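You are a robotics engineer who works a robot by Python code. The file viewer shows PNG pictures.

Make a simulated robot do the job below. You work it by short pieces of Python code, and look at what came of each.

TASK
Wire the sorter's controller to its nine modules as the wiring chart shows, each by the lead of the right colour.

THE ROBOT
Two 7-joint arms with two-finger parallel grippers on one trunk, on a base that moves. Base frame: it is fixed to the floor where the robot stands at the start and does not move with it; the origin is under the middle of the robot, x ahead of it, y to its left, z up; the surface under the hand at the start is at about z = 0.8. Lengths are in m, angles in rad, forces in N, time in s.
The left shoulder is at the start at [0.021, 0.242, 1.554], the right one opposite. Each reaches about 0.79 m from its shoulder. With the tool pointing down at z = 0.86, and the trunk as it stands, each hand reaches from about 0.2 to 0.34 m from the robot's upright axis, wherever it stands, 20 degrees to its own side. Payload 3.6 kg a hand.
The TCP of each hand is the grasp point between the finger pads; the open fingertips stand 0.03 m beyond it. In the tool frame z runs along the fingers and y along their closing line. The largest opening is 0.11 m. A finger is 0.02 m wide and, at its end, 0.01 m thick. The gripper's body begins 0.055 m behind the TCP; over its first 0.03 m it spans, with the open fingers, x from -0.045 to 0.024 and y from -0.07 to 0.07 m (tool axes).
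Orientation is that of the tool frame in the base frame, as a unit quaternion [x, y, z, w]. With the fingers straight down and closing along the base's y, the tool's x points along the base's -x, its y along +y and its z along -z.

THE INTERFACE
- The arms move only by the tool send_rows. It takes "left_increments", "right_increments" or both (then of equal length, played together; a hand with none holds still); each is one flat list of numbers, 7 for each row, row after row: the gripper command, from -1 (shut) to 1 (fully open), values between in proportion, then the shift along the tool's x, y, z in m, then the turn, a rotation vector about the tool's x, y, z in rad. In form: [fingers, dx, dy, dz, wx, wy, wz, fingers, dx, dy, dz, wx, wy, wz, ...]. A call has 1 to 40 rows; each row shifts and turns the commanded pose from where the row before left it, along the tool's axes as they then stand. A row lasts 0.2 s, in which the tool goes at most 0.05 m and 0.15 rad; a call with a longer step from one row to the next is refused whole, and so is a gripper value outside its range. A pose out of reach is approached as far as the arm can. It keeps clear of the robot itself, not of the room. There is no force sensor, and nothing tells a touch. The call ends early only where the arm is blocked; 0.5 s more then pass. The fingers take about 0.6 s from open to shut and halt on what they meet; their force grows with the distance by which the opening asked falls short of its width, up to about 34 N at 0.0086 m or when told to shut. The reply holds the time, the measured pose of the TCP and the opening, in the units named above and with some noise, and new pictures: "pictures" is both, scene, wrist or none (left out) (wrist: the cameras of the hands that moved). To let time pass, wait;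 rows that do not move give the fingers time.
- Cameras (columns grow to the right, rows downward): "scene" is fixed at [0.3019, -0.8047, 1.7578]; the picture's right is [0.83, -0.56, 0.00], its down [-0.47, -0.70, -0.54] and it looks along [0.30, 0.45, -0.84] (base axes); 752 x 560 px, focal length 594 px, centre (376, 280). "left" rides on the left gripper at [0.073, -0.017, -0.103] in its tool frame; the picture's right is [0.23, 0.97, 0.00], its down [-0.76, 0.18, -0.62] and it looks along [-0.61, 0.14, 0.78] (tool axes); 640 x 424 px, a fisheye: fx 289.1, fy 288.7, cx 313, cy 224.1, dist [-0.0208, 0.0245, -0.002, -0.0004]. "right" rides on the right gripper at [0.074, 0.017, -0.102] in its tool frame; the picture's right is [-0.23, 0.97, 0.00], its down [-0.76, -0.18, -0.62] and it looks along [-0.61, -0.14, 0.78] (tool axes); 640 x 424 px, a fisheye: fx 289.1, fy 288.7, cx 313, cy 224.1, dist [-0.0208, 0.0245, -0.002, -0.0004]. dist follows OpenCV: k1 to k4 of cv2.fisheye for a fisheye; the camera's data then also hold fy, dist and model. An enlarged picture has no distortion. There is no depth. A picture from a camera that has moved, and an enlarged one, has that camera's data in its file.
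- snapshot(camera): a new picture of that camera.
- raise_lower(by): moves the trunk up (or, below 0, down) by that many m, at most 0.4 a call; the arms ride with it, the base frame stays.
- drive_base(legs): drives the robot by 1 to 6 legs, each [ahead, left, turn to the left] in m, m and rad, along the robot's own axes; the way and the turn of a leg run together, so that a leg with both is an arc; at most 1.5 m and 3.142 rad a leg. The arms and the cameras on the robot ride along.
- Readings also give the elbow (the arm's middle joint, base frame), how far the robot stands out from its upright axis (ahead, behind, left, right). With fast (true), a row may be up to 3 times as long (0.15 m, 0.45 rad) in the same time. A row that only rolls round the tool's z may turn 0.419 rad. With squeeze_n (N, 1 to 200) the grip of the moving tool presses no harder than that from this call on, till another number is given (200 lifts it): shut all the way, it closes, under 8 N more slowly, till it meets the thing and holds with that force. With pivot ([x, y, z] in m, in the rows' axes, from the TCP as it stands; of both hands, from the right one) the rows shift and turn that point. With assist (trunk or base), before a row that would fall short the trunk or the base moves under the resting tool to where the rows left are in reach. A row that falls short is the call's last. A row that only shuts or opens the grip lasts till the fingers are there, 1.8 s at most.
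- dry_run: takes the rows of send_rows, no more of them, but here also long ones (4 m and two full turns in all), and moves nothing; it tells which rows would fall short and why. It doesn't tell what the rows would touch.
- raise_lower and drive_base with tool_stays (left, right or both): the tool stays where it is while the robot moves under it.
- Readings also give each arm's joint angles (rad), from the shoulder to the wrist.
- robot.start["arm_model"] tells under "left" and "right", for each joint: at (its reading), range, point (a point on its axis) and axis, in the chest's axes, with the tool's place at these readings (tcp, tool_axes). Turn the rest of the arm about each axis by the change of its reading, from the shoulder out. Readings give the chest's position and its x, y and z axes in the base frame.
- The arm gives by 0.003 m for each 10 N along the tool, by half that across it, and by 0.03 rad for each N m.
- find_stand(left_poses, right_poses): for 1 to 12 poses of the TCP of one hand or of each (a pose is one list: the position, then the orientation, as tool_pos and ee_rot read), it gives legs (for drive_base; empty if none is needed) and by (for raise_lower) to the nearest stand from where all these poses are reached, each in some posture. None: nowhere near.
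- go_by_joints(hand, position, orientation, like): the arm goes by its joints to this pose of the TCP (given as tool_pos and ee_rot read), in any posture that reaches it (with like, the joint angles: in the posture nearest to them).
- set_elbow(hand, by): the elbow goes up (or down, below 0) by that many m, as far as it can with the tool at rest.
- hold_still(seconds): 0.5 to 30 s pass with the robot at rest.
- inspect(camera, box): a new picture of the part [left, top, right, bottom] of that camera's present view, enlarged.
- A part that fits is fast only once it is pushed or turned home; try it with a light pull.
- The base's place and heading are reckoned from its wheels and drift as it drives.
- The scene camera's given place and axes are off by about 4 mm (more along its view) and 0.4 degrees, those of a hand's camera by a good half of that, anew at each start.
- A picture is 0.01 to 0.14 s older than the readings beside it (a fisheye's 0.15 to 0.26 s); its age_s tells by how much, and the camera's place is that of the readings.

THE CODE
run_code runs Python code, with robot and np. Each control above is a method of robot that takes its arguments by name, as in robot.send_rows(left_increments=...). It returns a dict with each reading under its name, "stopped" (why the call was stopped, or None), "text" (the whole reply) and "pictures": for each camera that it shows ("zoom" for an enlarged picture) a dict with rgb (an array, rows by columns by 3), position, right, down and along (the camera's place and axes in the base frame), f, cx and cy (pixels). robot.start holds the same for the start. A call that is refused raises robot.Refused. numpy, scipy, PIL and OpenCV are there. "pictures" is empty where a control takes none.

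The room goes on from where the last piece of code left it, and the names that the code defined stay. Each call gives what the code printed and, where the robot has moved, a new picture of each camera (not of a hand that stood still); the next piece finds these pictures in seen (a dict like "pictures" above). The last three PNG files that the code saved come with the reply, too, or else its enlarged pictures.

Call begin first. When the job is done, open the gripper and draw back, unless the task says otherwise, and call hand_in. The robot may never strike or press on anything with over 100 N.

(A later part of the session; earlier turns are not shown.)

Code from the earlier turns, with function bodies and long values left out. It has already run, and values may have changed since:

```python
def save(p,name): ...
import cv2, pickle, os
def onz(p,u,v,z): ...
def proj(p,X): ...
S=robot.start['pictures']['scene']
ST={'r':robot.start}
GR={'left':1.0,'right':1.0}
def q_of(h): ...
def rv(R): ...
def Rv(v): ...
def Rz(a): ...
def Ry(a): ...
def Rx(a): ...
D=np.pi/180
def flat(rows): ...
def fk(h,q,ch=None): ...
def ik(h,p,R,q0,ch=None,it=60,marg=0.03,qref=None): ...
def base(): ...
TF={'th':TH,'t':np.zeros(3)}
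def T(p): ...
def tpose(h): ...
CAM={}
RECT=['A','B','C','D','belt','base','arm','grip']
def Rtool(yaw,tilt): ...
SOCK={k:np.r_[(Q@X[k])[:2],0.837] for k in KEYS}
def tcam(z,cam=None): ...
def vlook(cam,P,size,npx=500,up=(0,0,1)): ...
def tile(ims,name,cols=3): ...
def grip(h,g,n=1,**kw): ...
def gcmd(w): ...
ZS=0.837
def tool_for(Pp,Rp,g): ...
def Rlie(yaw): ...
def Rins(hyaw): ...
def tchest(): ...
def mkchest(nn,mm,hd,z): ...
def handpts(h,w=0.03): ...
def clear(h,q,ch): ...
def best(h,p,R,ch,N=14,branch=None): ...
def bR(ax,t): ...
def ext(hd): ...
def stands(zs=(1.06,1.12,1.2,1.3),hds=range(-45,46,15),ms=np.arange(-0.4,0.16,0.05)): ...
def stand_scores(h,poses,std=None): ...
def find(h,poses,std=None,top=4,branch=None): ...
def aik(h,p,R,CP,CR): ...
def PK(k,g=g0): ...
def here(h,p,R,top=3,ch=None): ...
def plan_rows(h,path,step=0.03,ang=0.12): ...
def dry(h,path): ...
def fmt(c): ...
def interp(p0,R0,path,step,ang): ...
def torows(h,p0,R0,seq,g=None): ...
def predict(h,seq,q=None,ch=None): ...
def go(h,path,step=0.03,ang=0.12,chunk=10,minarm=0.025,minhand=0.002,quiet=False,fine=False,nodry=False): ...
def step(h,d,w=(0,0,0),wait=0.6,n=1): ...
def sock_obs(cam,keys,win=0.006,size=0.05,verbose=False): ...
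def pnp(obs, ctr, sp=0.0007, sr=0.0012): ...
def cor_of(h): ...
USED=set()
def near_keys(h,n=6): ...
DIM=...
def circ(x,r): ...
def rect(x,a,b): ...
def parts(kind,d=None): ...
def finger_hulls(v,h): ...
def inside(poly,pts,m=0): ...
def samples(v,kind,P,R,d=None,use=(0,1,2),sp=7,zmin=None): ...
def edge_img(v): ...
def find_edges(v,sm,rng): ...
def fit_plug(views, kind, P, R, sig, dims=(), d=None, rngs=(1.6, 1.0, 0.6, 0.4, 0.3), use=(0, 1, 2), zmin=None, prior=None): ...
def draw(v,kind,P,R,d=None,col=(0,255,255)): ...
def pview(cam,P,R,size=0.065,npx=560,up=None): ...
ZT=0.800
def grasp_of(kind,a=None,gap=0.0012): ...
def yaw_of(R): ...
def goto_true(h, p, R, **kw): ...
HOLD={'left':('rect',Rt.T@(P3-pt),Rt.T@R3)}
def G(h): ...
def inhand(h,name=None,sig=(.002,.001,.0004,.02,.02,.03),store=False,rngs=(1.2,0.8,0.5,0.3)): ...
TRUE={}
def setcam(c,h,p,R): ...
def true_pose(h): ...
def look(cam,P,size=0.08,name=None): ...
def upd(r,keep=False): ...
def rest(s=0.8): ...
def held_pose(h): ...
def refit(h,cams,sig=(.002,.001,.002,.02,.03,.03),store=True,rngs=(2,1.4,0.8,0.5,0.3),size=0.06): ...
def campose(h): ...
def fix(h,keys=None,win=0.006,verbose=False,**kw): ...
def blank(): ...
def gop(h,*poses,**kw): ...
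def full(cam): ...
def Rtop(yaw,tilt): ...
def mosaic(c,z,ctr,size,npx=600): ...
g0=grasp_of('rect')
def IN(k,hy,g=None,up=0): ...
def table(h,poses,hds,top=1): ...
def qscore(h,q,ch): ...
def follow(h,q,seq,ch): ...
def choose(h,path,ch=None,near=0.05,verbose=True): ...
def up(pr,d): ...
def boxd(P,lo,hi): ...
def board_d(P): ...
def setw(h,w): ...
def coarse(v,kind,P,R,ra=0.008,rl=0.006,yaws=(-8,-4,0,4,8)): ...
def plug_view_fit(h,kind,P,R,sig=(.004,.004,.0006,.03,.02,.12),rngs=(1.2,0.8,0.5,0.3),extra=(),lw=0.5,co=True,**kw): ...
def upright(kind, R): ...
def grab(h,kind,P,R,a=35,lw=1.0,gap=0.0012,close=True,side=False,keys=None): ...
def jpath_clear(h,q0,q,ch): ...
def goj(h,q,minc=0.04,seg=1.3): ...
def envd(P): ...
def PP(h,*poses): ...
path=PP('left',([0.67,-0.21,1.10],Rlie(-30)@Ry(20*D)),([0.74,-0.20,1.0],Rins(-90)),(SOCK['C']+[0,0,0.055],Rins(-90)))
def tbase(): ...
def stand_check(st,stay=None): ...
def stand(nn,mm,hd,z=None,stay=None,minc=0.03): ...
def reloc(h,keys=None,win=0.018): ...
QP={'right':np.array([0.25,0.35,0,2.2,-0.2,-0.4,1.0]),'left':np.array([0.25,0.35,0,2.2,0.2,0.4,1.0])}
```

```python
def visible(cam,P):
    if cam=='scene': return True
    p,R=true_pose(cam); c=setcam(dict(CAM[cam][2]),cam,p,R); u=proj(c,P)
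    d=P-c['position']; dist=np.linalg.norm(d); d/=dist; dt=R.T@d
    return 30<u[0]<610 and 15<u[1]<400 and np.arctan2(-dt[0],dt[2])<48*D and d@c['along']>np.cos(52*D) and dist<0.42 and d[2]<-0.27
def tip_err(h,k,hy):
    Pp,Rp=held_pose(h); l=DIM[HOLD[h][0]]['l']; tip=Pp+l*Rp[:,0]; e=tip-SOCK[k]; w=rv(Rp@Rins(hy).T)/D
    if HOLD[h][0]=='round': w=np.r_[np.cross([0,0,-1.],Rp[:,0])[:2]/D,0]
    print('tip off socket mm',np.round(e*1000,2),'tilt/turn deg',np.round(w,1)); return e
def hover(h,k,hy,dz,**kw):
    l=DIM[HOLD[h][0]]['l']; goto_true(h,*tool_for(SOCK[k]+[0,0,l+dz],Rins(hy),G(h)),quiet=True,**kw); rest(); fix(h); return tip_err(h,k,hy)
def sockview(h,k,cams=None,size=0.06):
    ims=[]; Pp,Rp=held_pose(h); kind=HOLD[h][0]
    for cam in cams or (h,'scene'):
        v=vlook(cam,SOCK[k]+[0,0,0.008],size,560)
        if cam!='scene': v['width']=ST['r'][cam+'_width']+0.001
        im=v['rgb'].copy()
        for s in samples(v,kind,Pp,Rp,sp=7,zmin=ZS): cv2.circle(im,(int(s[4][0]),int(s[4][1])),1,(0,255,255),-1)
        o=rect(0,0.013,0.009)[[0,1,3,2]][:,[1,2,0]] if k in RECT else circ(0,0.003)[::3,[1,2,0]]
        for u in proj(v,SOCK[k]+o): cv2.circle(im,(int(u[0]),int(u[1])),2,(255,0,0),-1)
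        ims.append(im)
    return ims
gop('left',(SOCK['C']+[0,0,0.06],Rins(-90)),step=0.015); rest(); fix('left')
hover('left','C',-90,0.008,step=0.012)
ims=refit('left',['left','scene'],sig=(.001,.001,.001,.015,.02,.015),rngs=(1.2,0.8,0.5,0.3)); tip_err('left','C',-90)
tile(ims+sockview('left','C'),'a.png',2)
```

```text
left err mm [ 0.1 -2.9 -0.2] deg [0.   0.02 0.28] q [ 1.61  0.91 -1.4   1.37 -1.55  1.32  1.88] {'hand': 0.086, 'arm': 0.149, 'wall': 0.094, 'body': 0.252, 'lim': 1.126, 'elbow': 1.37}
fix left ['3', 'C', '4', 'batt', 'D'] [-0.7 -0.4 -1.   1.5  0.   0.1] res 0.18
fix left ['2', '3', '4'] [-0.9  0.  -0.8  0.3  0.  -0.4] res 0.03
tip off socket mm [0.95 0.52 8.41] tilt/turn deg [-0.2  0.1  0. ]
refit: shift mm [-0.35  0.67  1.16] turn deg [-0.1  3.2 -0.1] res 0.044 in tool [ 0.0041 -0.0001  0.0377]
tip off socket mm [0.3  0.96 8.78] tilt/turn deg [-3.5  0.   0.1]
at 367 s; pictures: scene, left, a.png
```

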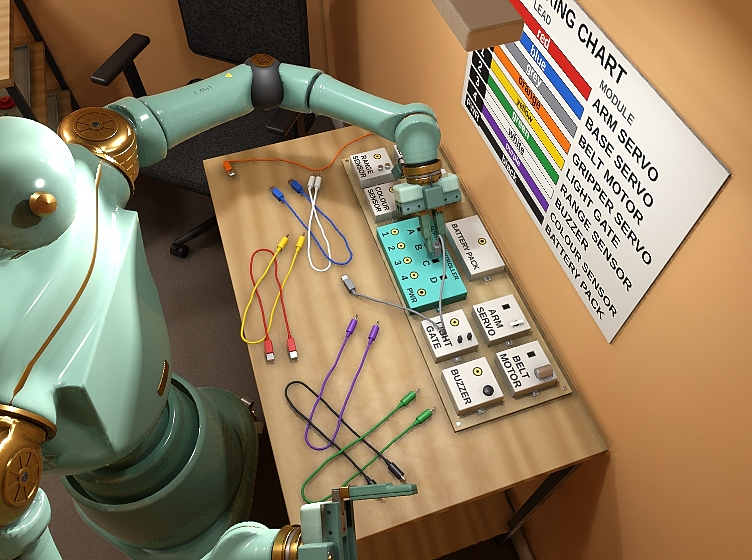

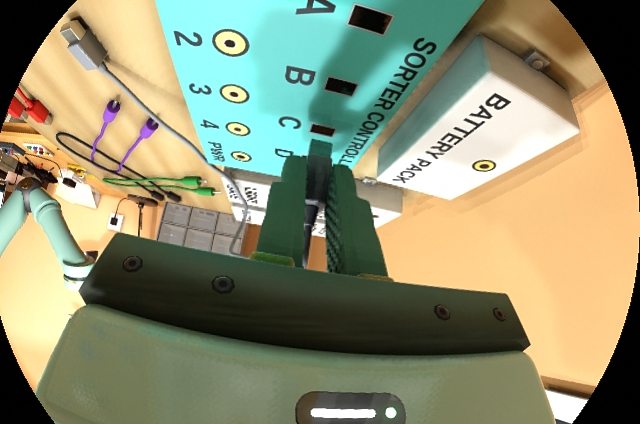

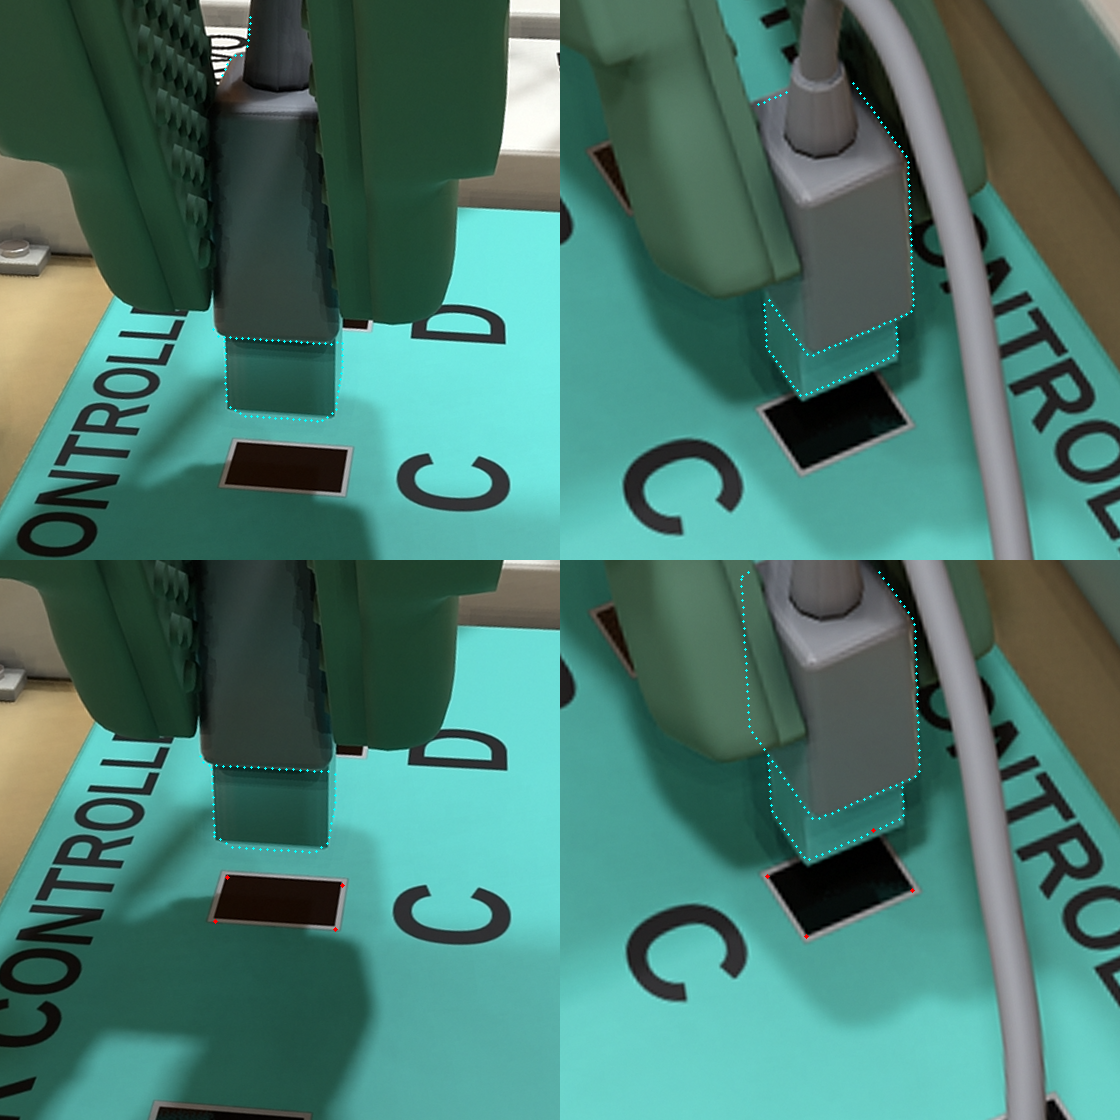

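```python
k_,Pt,Rt=HOLD['left']; HOLD['left']=(k_,Pt,Rt@Ry(-0.9*D))
ims=refit('left',['left','scene'],sig=(.001,.001,.001,.002,.002,.002),rngs=(0.6,0.4,0.3)); tip_err('left','C',-90)
e=hover('left','C',-90,0.0025,step=0.006)
tile(sockview('left','C'),'a.png')
```

```text
refit: shift mm [0.07 0.02 0.12] turn deg [-0.  0. -0.] res 0.026 in tool [ 0.0043 -0.0001  0.0377]
tip off socket mm [0.27 1.27 8.69] tilt/turn deg [-2.6  0.   0.1]
fix left ['2', '3', '4', 'batt'] [-0.8  1.4 -2.   0.  -0.4 -0.7] res 0.01
tip off socket mm [ 0.14 -0.41  3.01] tilt/turn deg [-0.  -0.2 -0.3]
at 368 s; pictures: scene, left, a.png
```

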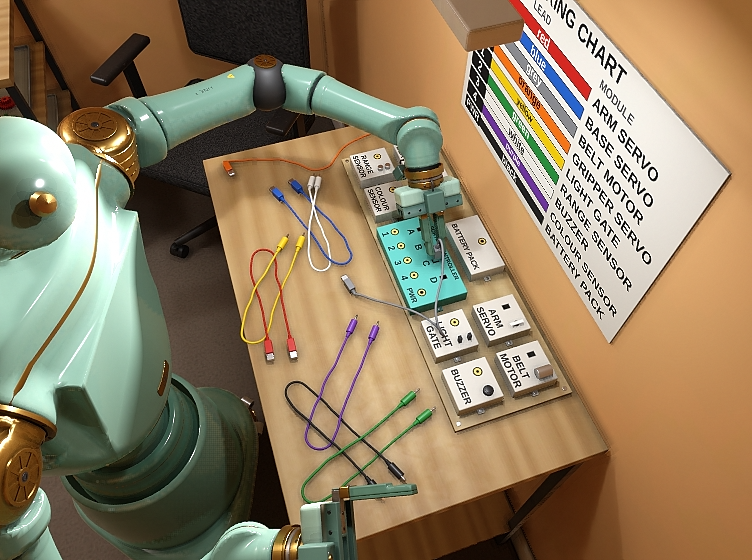

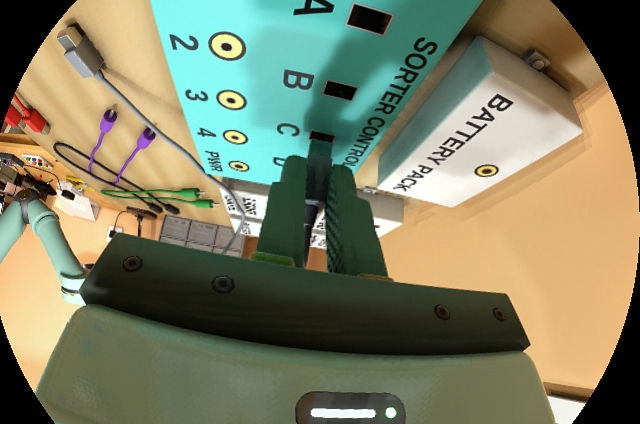

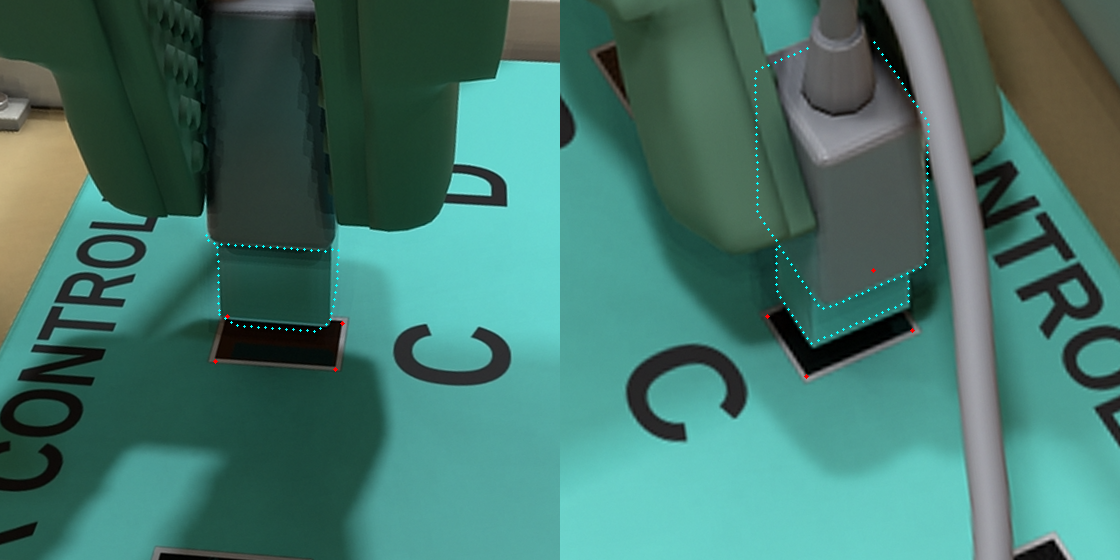

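```python
step('left',[0,0,-0.007],n=4); fix('left'); e=tip_err('left','C',-90)
tile(sockview('left','C'),'a.png')
```

```text
fix left ['2', '3', '4'] [-1.4  0.4 -0.2 -0.1  0.1 -0.5] res 0.01
tip off socket mm [-0.08  0.35 -3.72] tilt/turn deg [ 0.1 -0.3 -0.3]
at 370 s; pictures: scene, left, a.png
```

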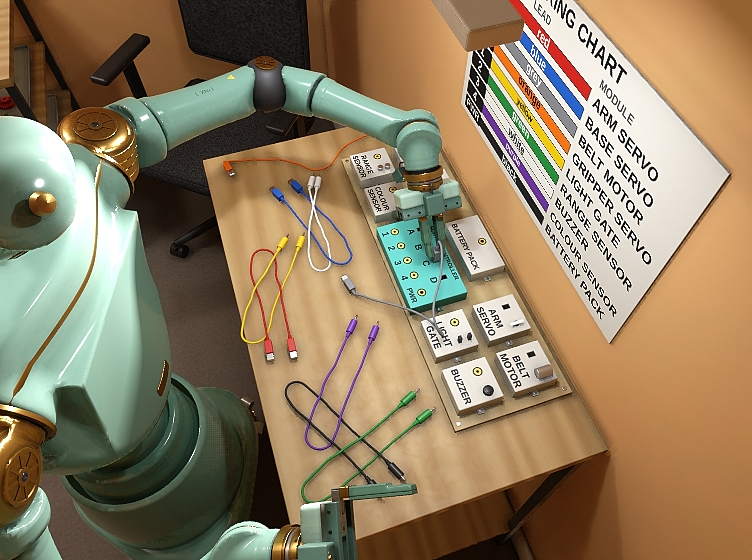

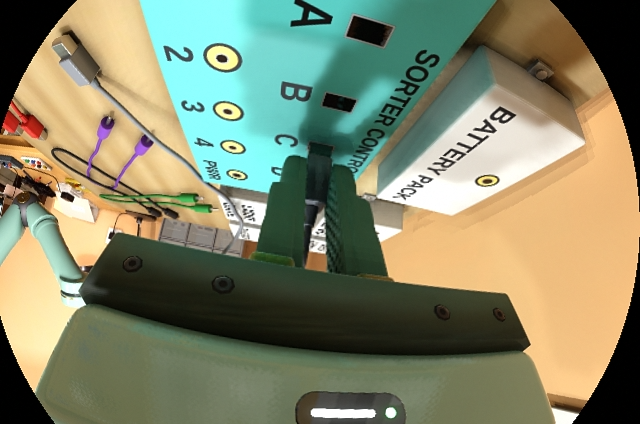

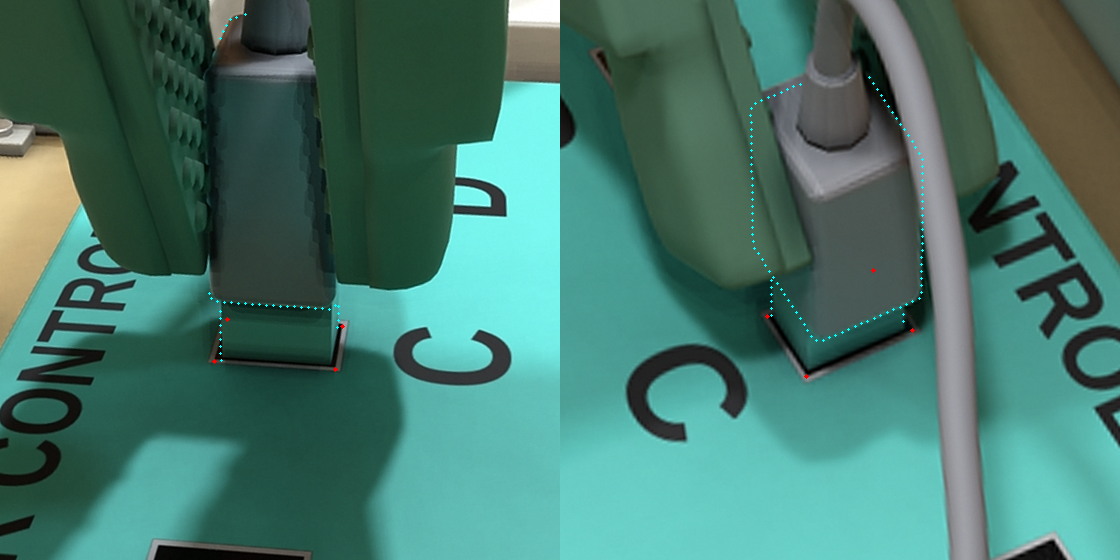

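```python
for d in(5,3,2,2):
    step('left',[0,0,-d/1000],n=3); fix('left'); print(d,np.round(tpose('left')[0],4),end=' '); e=tip_err('left','C',-90)
tile(sockview('left','C'),'a.png')
```

```text
fix left ['2', '3', '4'] [ 0.2  0.1 -0.3  0.  -0.1 -0.1] res 0.02
5 [ 0.8156 -0.1008  0.876 ] tip off socket mm [ 0.01  0.48 -7.14] tilt/turn deg [-0.  -0.3 -0.3]
fix left ['2', '3', '4'] [-1.2  0.7 -0.6 -0.1  0.  -0.8] res 0.03
3 [ 0.8154 -0.1001  0.8749] tip off socket mm [ 0.06  0.24 -8.64] tilt/turn deg [-0.3 -0.3 -0.3]
fix left ['A', '2', '3', '4'] [-0.3 -0.1  0.7 -1.5  1.1  1.5] res 0.07
2 [ 0.8149 -0.1016  0.8728] tip off socket mm [-0.01  0.52 -9.3 ] tilt/turn deg [-0.3 -0.4 -0.2]
fix left ['A', '2', '3', '4'] [-0.5  0.3  1.  -0.8  1.1  1.3] res 0.07
2 [ 0.8154 -0.1008  0.8706] tip off socket mm [ -0.08   0.4  -12.14] tilt/turn deg [-0.2 -0.4 -0.2]
at 376 s; pictures: scene, left, a.png
```

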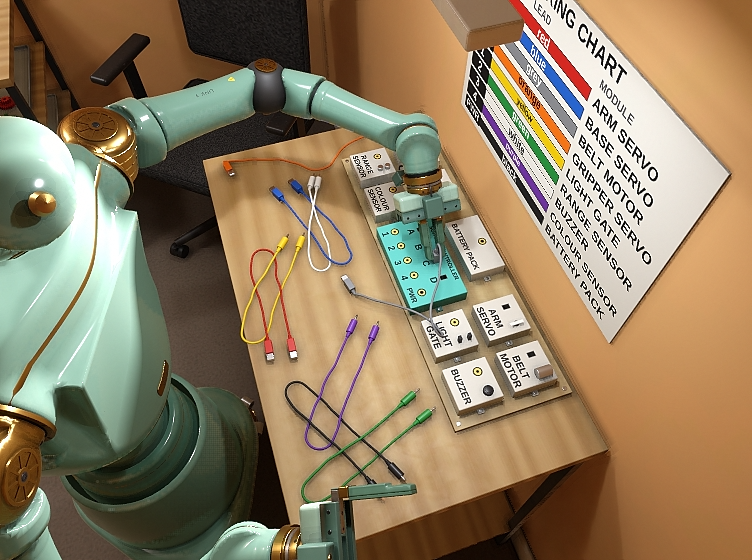

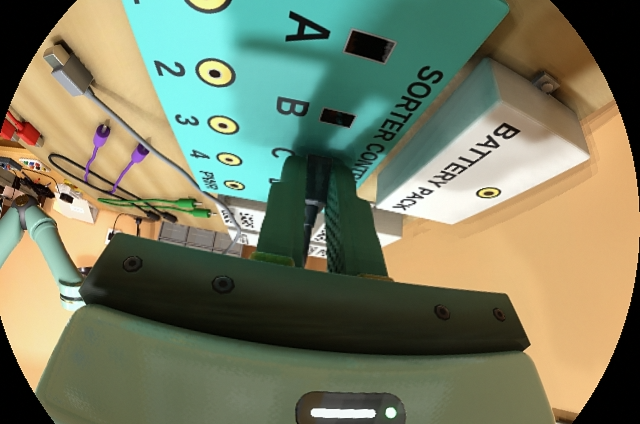

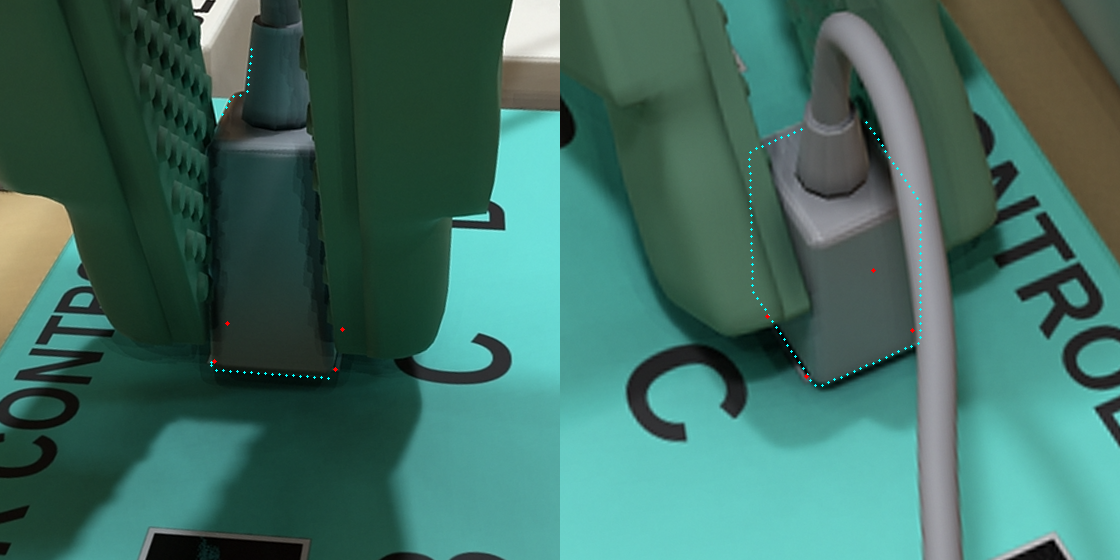

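```python
for d in(2,1.5,-3.5,-2,-2,-1.5):
    step('left',[0,0,-d/1000],n=3); fix('left',['2','3','4','A']); print(d,np.round(tpose('left')[0],4),end=' '); e=tip_err('left','C',-90)
    if d==1.5: ims=sockview('left','C')
    if d<0 and e[2]>-0.0105: break
tile(ims+sockview('left','C'),'a.png',2)
```

```text
fix left ['2', '3', '4'] [-0.4  0.5 -0.4  0.  -0.  -0.1] res 0.01
2 [ 0.8149 -0.101   0.8709] tip off socket mm [ -0.05   0.16 -12.97] tilt/turn deg [-0.2 -0.3 -0.3]
fix left ['2', '3', '4'] [-0.8  0.4 -1.7 -0.  -0.1 -1.2] res 0.04
1.5 [ 0.8147 -0.1008  0.8707] tip off socket mm [ -0.07   0.04 -13.17] tilt/turn deg [-0.4 -0.5 -0.2]
fix left ['2', '3', '4'] [ 0.   0.  -1.2  0.4 -0.1  0.2] res 0.02
-3.5 [ 0.8148 -0.101   0.8708] tip off socket mm [  0.04   0.35 -12.89] tilt/turn deg [-0.2 -0.5 -0.3]
fix left ['2', '3', '4', 'A'] [-0.7  1.5 -0.  -0.5  0.9  0.1] res 0.07
-2 [ 0.8149 -0.1011  0.8709] tip off socket mm [ -0.03   0.39 -13.03] tilt/turn deg [-0.  -0.4 -0.2]
fix left ['2', '3', '4'] [ 0.4 -0.8 -0.   0.2 -0.   0.2] res 0.01
-2 [ 0.8149 -0.1014  0.871 ] tip off socket mm [ -0.07   0.28 -13.  ] tilt/turn deg [ 0.3 -0.2 -0.3]
fix left ['2', '3', '4'] [-0.8  1.5 -1.3 -0.2 -0.1 -0.9] res 0.03
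-1.5 [ 0.8151 -0.1015  0.871 ] tip off socket mm [ -0.13   0.07 -13.2 ] tilt/turn deg [ 0.3 -0.1 -0.3]
at 384 s; pictures: scene, a.png
```

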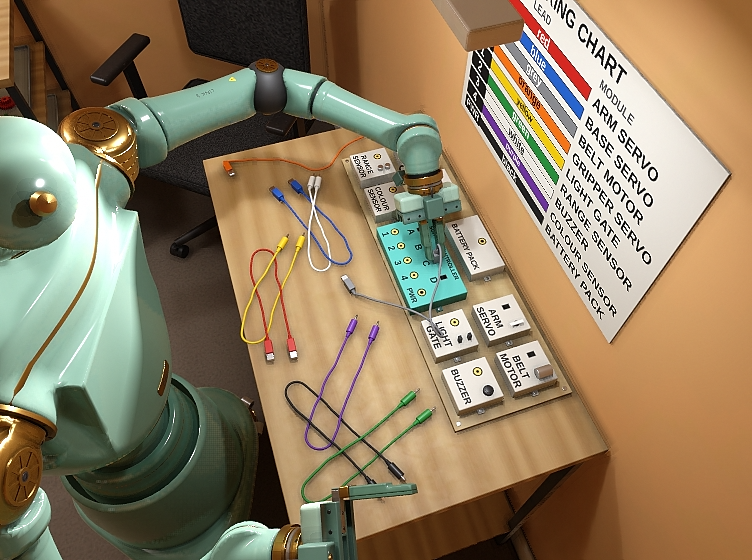

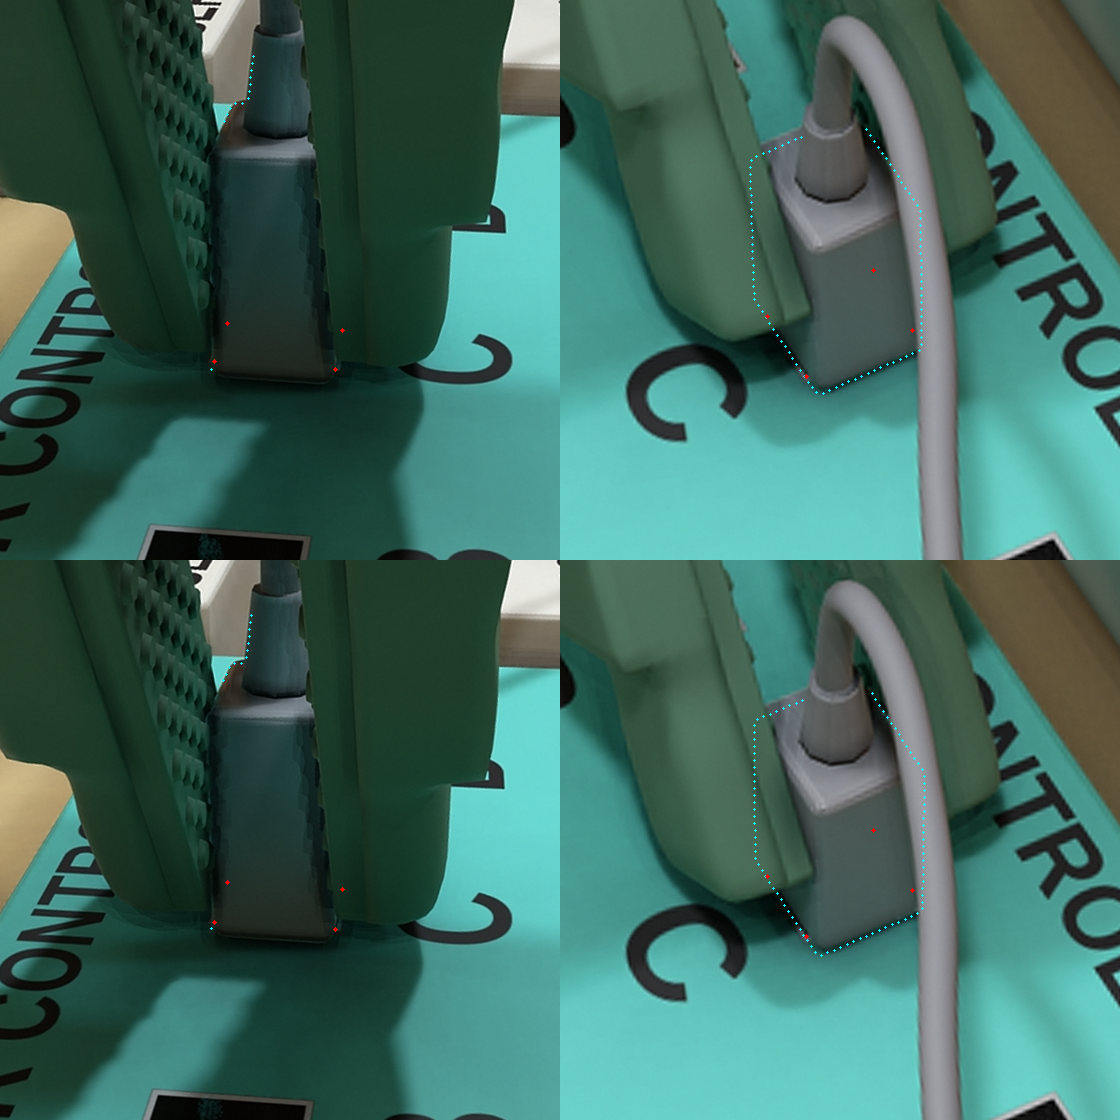

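```python
def release(h,k,w=0.024,back=0.05,upz=0.04):
    grip(h,gcmd(w),2); USED.add(k); HOLD.pop(h,None); p,R=tpose(h)
    upd(robot.send_rows(**{h+'_increments':flat([[GR[h],0,0,-back/5,0,0,0]]*5)}))
    if upz: step(h,[0,0,upz],n=3,wait=0)
    rest(); print('width',ST['r'][h+'_width'],tpose(h)[0])
def seated(k,kind,cams=('scene',),size=0.06,hy=None):
    Rp=Rins(-90 if hy is None else hy); vs=[vlook(c,SOCK[k]+[0,0,0.012],size,560) for c in cams]; ims=[]
    for v in vs:
        im=v['rgb'].copy()
        for s in samples(v,kind,SOCK[k],Rp,sp=7,use=(0,2)): cv2.circle(im,(int(s[4][0]),int(s[4][1])),1,(0,255,255),-1)
        ims.append(im)
    return ims
step('left',[0,0,-0.003],n=2)
release('left','C'); fix('left')
tile(seated('C','rect',('scene','left'))+[vlook('scene',[0.72,-0.16,0.84],0.35,560)],'a.png')
```

```text
width 0.0238 [ 0.8148 -0.0725  0.9481]
fix left ['2', 'B', '3', '4', 'batt'] [-0.9  0.  -1.2 -0.9 -0.3 -0.1] res 0.18
at 389 s; pictures: scene, left, a.png
```

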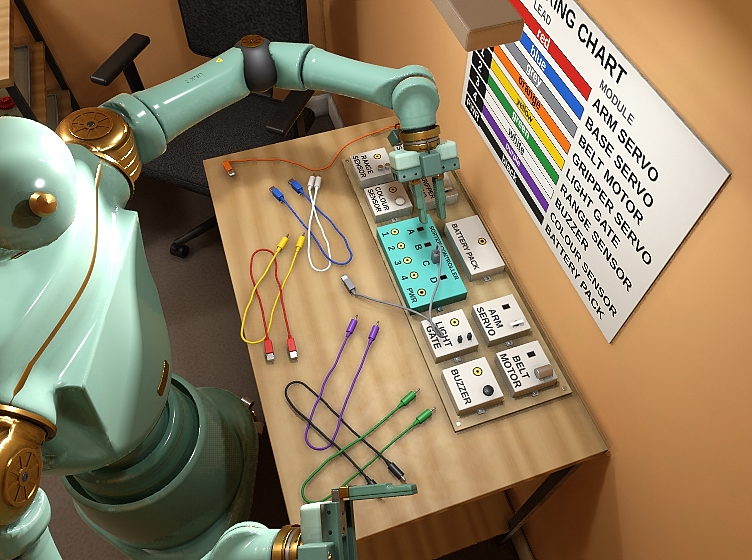

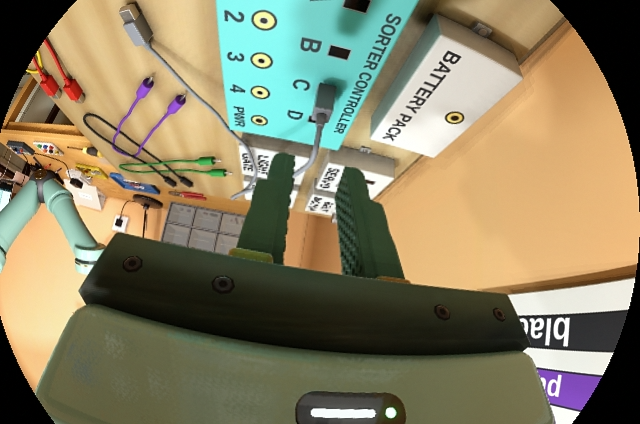

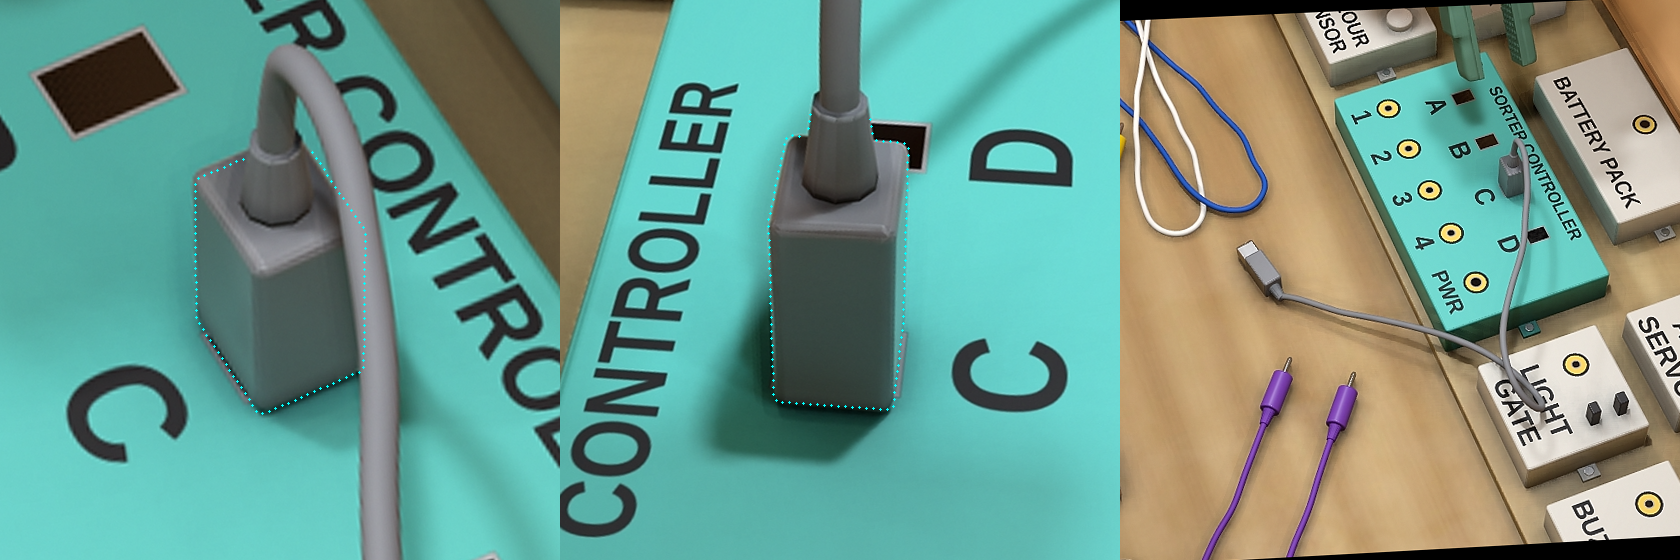

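```python
def scene_plug(kind,P,yaw,side=False,lw=1.0,free=False):
    R=Rlie(yaw)@(Rx(np.pi/2) if side else np.eye(3)); P=np.array(P,float)
    v=pview('scene',P,R,size=0.09); v['lw']=lw
    P,R=coarse(v,kind,P,R,ra=0.012,rl=0.012,yaws=range(-24,25,4))
    sg=(.004,.004,.0005,.05,.05,.1) if not side else (.004,.0005,.004,.05,.1,.05)
    P,R,_,e=fit_plug([v],kind,P,R,sg,rngs=(1.2,0.8,0.5)); print('plug',P,'yaw %.1f'%yaw_of(R),'pitch %.1f'%(np.arcsin(R[2,0])/D),'roll %.1f'%(np.arcsin(R[2,1])/D),'res %.3f'%e)
    return P,R,draw(v,kind,P,R)
Sc=tcam(S,'scene')
def spx(u,v,z=0.8075): return onz(Sc,u,v,z)
a,b=spx(346,278),spx(352,291); print(a,np.arctan2(*(a-b)[1::-1])/D)
Pg,Rg,im=scene_plug('rect',a,np.arctan2(*(a-b)[1::-1])/D); save(im,'a.png')
pk=tool_for(Pg,Rlie(yaw_of(Rg)),g0)
table('right',[pk,up(pk,0.15),IN('belt',90),IN('belt',90,up=0.2)],(15,30,45))
```

```text
[ 0.6463 -0.084   0.8075] 93.92014508437738
plug [ 0.6447 -0.0911  0.8075] yaw 100.6 pitch -4.2 roll 1.0 res 0.057
   right [('+', [0.16, -0.28, 15.0, 1.12], 0.31), ('-', [0.16, -0.28, 15.0, 1.12], 0.31)]
   right [('+', [0.14, -0.32, 30.0, 1.06], 0.75), ('-', [0.14, -0.32, 30.0, 1.06], 0.75)]
   right [('+', [0.13, -0.32, 45.0, 1.06], 0.75), ('-', [0.13, -0.32, 45.0, 1.2], 0.75)]
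at 389 s; pictures: a.png
```

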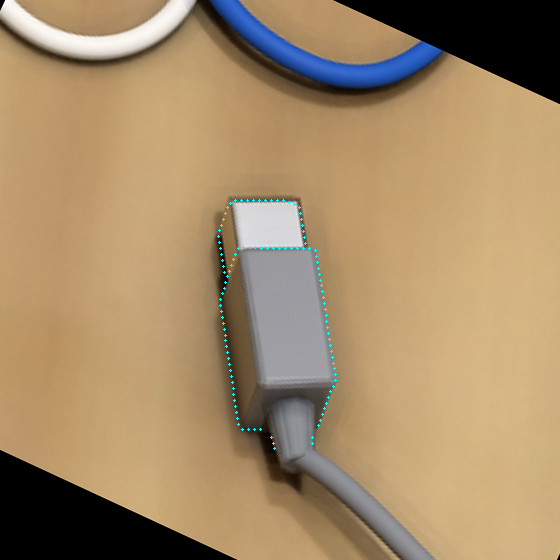

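```python
def rob(x,y,z):
    b=tbase(); return np.r_[b[:2],0]+Rz(b[2]*D)@np.array([x,y,z])
hd=tbase()[2]
path=[(np.array([0.76,-0.05,1.02]),tpose('left')[1]),(rob(0.46,0.16,1.08),Rtool(hd-50,65))]
print(predict('left',interp(*tpose('left'),path,0.04,0.15)))
go('left',path)
pk=tool_for(Pg,Rlie(100),g0)
for st in((0.137,-0.24,30,1.08),(0.137,-0.30,30,1.08)):
    print(st); ch=mkchest(*st)
    choose('right',[up(pk,0.15),pk,up(pk,0.1),tool_for(np.array([0.80,-0.25,1.12]),Rins(90),g0),IN('belt',90,up=0.06),IN('belt',90)],ch)
    print(stand_check(st))
```

```text
(True, array([ 0.8284,  0.8144, -0.1931,  2.446 , -2.322 ,  1.5106,  2.9214]), {'hand': 0.069, 'arm': 0.069, 'wall': 0.109, 'body': 0.201, 'lim': 0.03, 'elbow': 1.471})
left err mm [-2.1  1.3 -0.7] deg [ 0.13 -0.34  0.05] q [ 0.85  0.9  -0.26  2.46 -2.28  1.4   3.  ] {'hand': 0.233, 'arm': 0.112, 'wall': 0.343, 'body': 0.199, 'lim': 0.005, 'elbow': 2.456}
(0.137, -0.24, 30, 1.08)
  choose -1 [ 1.43  1.09 -1.09  2.05 -1.59  1.02 -0.67] [ 2.04  1.13 -1.47  1.62 -1.46  1.63 -2.97]
  choose 0.48 [ 1.91  1.14 -1.67  2.05  2.23 -0.76  2.82] [ 1.35  1.04 -0.9   0.9   2.35 -1.76 -0.74]
{'left': (True, {'hand': 0.204, 'arm': 0.103, 'wall': 0.375, 'body': 0.199, 'lim': 0.005, 'elbow': 2.456, 'tip': 0.18}), 'right': (True, {'hand': 0.074, 'arm': -0.055, 'wall': 0.305, 'body': 0.17, 'lim': 0.242, 'elbow': 2.271, 'tip': 0.138})}
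(0.137, -0.3, 30, 1.08)
  choose -1 [ 1.66  0.93 -1.36  1.95 -1.59  0.89 -0.55] [ 1.93  0.92 -1.33  1.5  -1.57  1.69 -2.97]
  choose 0.58 [ 2.17  0.9  -2.01  1.95  2.33 -0.52  2.72] [ 1.47  0.98 -1.12  0.95  2.36 -1.61 -0.71]
{'left': (True, {'hand': 0.204, 'arm': 0.103, 'wall': 0.375, 'body': 0.199, 'lim': 0.005, 'elbow': 2.456, 'tip': 0.18}), 'right': (True, {'hand': 0.074, 'arm': -0.02, 'wall': 0.305, 'body': 0.17, 'lim': 0.242, 'elbow': 2.271, 'tip': 0.133})}
at 392 s; pictures: scene, left
```

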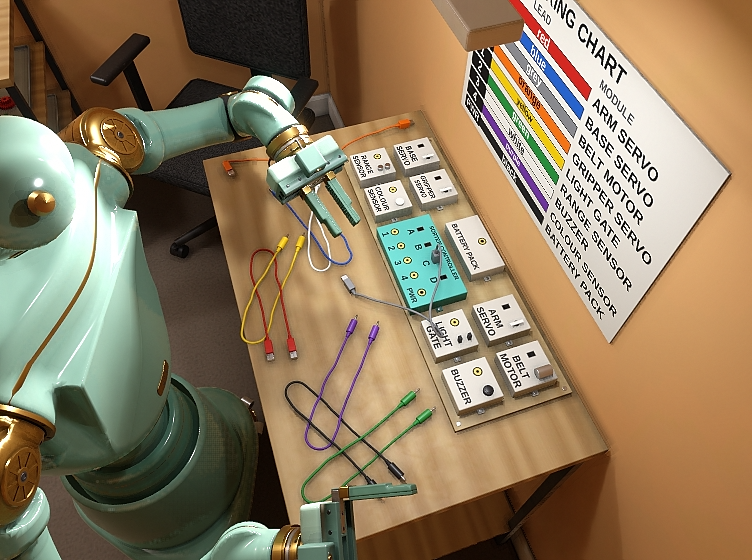

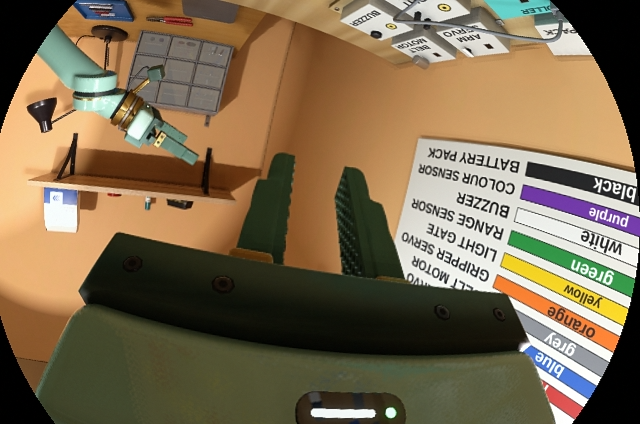

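```python
def turnpath(a,b,long=False,n=3):
    (p0,R0),(p1,R1)=a,b; w=rv(R0.T@R1); t=np.linalg.norm(w)
    if long: w=w*(t-2*np.pi)/t
    return [(p0+(p1-p0)*(i+1)/n,R0@Rv(w*(i+1)/n)) for i in range(n)]
for st in((0.137,-0.24,30,1.10),(0.137,-0.30,30,1.10),(0.13,-0.30,40,1.12)):
    ch=mkchest(*st)
    for lg in(False,True):
        print(st,lg)
        choose('right',[up(pk,0.15),pk,up(pk,0.1)]+turnpath(up(pk,0.1),tool_for(np.array([0.78,-0.22,1.10]),Rins(90),g0),lg)+[IN('belt',90,up=0.06),IN('belt',90)],ch)
```

```text
(0.137, -0.24, 30, 1.1) False
  choose -1 [ 1.35  1.08 -1.07  2.03 -1.61  1.   -0.7 ] [ 2.06  1.14 -1.57  1.71 -1.45  1.47 -2.97]
  choose 0.68 [ 2.05  1.1  -1.93  2.03  2.31 -0.62  2.65] [ 1.45  1.04 -1.21  0.84  2.48 -1.62 -0.88]
(0.137, -0.24, 30, 1.1) True
  choose 1.05 [ 1.57  1.12 -1.34  2.03 -1.48  0.87 -0.71] [ 1.57  1.06 -1.46  0.84 -1.45  1.54  1.29]
  choose -1 [ 1.57  1.12 -1.34  2.03  2.12 -0.87  2.89] [ 2.52  1.04 -2.54  2.03  2.74 -0.36  2.97]
(0.137, -0.3, 30, 1.1) False
  choose -1 [ 1.59  0.92 -1.36  1.93 -1.6   0.86 -0.58] [ 1.76  0.92 -1.17  1.57 -1.71  1.66 -2.97]
  choose 0.6 [ 2.09  0.89 -2.    1.93  2.3  -0.5   2.68] [ 1.44  0.95 -1.15  0.89  2.37 -1.57 -0.77]
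(0.137, -0.3, 30, 1.1) True
  choose 1.05 [ 1.59  0.92 -1.36  1.93 -1.6   0.86 -0.58] [ 1.54  0.97 -1.37  0.89 -1.53  1.49  1.45]
  choose -1 [ 1.94  0.92 -1.8   1.93  2.16 -0.61  2.83] [ 2.49  0.87 -2.54  2.04  2.83 -0.07  2.97]
(0.13, -0.3, 40, 1.12) False
  choose -1 [ 1.44  1.21 -1.29  2.04 -1.58  0.79 -0.58] [ 1.89  1.21 -1.41  1.72 -1.57  1.53 -2.97]
  choose 0.51 [ 2.05  1.19 -2.    2.04  2.13 -0.53  2.77] [ 1.47  1.25 -1.46  0.98  2.59 -1.38 -0.94]
(0.13, -0.3, 40, 1.12) True
  choose 1.05 [ 1.18  1.16 -0.97  2.04 -1.7   0.92 -0.59] [ 1.13  1.2  -0.89  0.98 -1.66  1.53  1.43]
  choose -1 [ 1.75  1.22 -1.65  2.04  2.03 -0.66  2.89] [ 2.43  1.15 -2.54  2.04  2.44 -0.27  2.97]
at 392 s; pictures: none, as the robot has not moved
```

```python
def armpts(h,q,ch):
    t,R,P,A=fk(h,q,ch); H=handpts(h); s=np.linspace(0,1,6)[:,None]
    return np.vstack([P[1]+(P[3]-P[1])*s[2:],P[3]+(P[5]-P[3])*s,t+H[:,:3]@R.T,t+np.array([[0,0,0.03],[0,0,-0.02]])@R.T]),np.r_[[0.06]*4,[0.055]*6,H[:,3]+0.01,0.05,0.06]
def armarm(h,q,ch=None):
    ch=ch or tchest(); o='left' if h=='right' else 'right'; a,ra=armpts(h,q,ch); b,rb=armpts(o,q_of(o),ch)
    return (np.linalg.norm(a[:,None]-b[None],axis=2)-ra[:,None]-rb[None]).min()
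st=(0.137,-0.26,30,1.10); ch=mkchest(*st)
q=choose('right',[up(pk,0.2),pk,up(pk,0.1)]+turnpath(up(pk,0.1),tool_for(np.array([0.78,-0.22,1.10]),Rins(90),g0),True)+[IN('belt',90,up=0.06),IN('belt',90)],ch)
print(min(armarm('right',q_of('right')+(q-q_of('right'))*t) for t in np.linspace(0,1,15)),fmt(jpath_clear('right',q_of('right'),q,tchest())))
setw('right',0.034)
goj('right',q,minc=0.025)
stand(*st); reloc('right'); blank()
```

```text
choose 1.05 [ 1.54  1.02 -1.14  1.99 -1.59  1.06 -0.63] [ 1.45  1.02 -1.2   0.86 -1.64  1.59  1.35]
  choose -1 [ 1.95  1.06 -1.65  1.99  2.26 -0.81  2.9 ] [ 2.52  0.96 -2.54  2.02  2.77 -0.3   2.97]
0.08445560286389019 {'hand': 0.133, 'arm': 0.025, 'wall': 0.42, 'body': 0.17, 'lim': 0.242, 'elbow': 1.995, 'tip': 0.192}
Traceback (most recent call last):
  File "code79", line 12, in <module>
    goj('right',q,minc=0.025)
    ~~~^^^^^^^^^^^^^^^^^^^^^^
  File "code64", line 9, in goj
    if min(m['hand'],m['arm'],m['wall'],m['tip'])<minc: raise RuntimeError('joint path clearance %s'%fmt(m))
                                                        ^^^^^^^^^^^^^^^^^^^^^^^^^^^^^^^^^^^^^^^^^^^^^^^^^^^^
RuntimeError: joint path clearance {'hand': 0.132, 'arm': 0.025, 'wall': 0.42, 'body': 0.17, 'lim': 0.242, 'elbow': 1.995, 'tip': 0.192}
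at 393 s; pictures: scene, right
```

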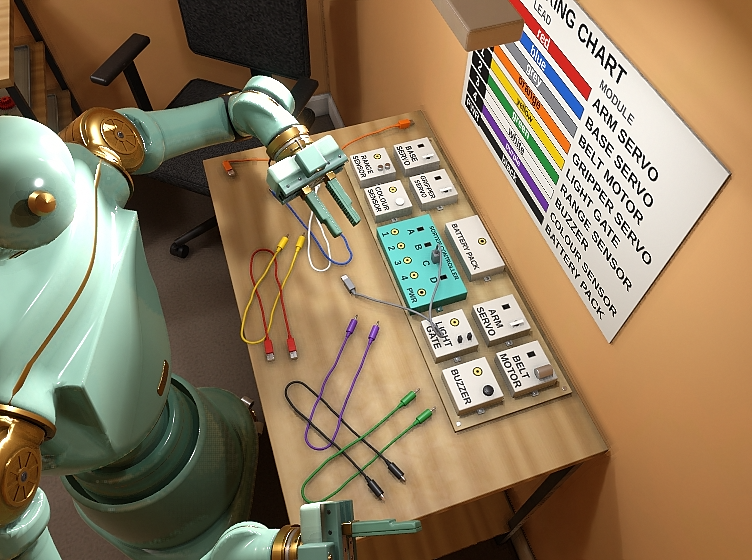

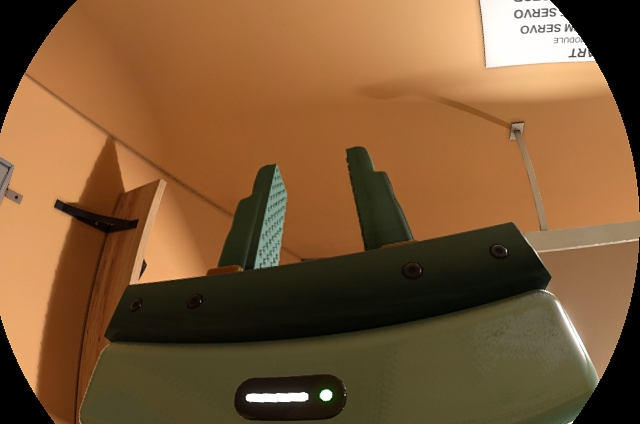

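```python
goj('right',q,minc=0.02)
stand(*st); reloc('right'); blank()
```

```text
right by joints [ 1.51  1.01 -1.09  2.   -1.63  1.09 -0.62] off 0.05 {'hand': 0.132, 'arm': 0.025, 'wall': 0.42, 'body': 0.17, 'lim': 0.242, 'elbow': 1.995, 'tip': 0.192}
{'left': (True, {'hand': 0.223, 'arm': 0.109, 'wall': 0.376, 'body': 0.199, 'lim': 0.004, 'elbow': 2.456, 'tip': 0.209}), 'right': (True, {'hand': 0.193, 'arm': 0.196, 'wall': 0.232, 'body': 0.259, 'lim': 0.513, 'elbow': 2.0, 'tip': 0.15})}
stand [ 0.14  -0.251 28.389  1.1  ] {'left': ([0.82, 0.76, -0.14, 2.48, -2.38, 1.61, 2.88], {'hand': 0.236, 'arm': 0.251, 'wall': 0.602, 'body': 0.192, 'lim': 0.029, 'elbow': 2.484}), 'right': ([1.37, 0.97, -0.89, 2.04, -1.74, 1.2, -0.61], {'hand': 0.19, 'arm': 0.169, 'wall': 0.226, 'body': 0.256, 'lim': 0.478, 'elbow': 2.035})}
3 0.57 [ 3.7 -4.6]; 2 0.98 [ 4.1 -4.7]; B 0.99 [ 4.2 -5.1]; 1 0.98 [ 4.6 -4.7]; A 0.99 [ 4.7 -5. ]; col 0.96 [ 5.9 -5.1]; 
reloc [-3.2  3.3  0.1  0.8  1.9 11.4] res 0.13
stand [ 0.138 -0.254 29.04   1.1  ]
at 401 s; pictures: scene, right, left
```

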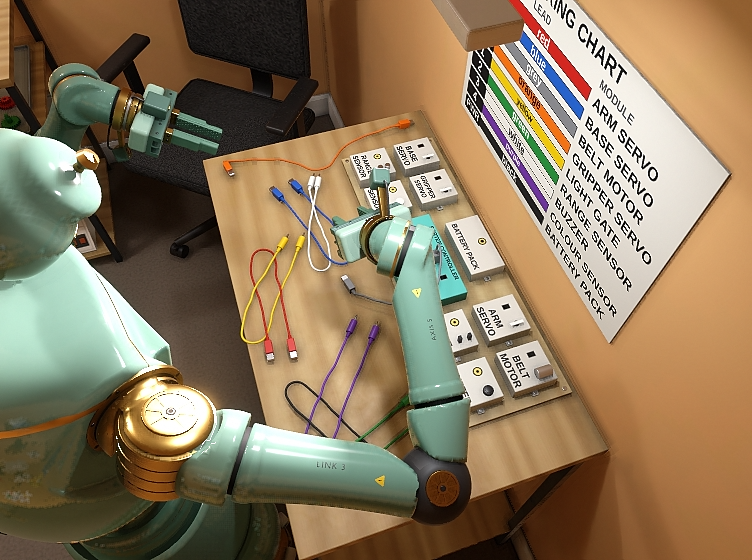

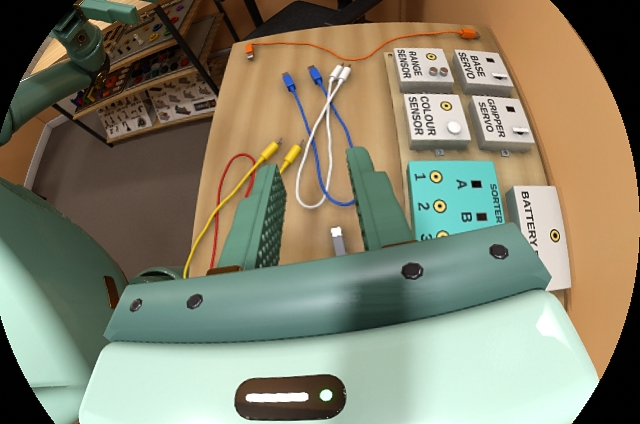

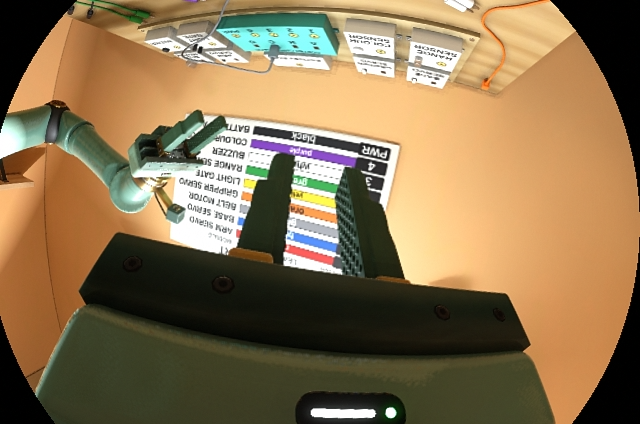

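```python
def approach(h,kind,P,R,a=35,dz=0.04,lw=1.0,side=False,via=(),**kw):
    pk=tool_for(np.r_[P[:2],ZT+DIM[kind]['H']/2],Rlie(yaw_of(R)),grasp_of(kind,a*D)); go(h,list(via)+[up(pk,dz)],step=0.025); rest(); fix(h)
    sg=(.004,.004,.0006,.03,.02,.12) if not side else (.004,.0006,.004,.03,.12,.02)
    return plug_view_fit(h,kind,P,R,sig=sg,lw=lw,**kw)
Pg,Rg,ims=approach('right','rect',Pg,Rlie(100)); tile(ims+[vlook('left',[0.68,-0.15,0.84],0.35,560)],'a.png')
```

```text
right err mm [ 0.4 -0.6 -1. ] deg [-0.22 -0.26 -0.  ] q [ 1.03  0.95 -1.    1.97 -1.8   0.89 -0.77] {'hand': 0.047, 'arm': 0.1, 'wall': 0.232, 'body': 0.249, 'lim': 0.541, 'elbow': 1.972}
fix right ['3', '2', '1'] [-0.1  1.2  0.8  0.  -0.2  0.7] res 0.02
plug [ 0.6445 -0.0906  0.8073] yaw 102.2 pitch -1.2 roll 1.8 res 0.046
at 404 s; pictures: scene, right, a.png
```

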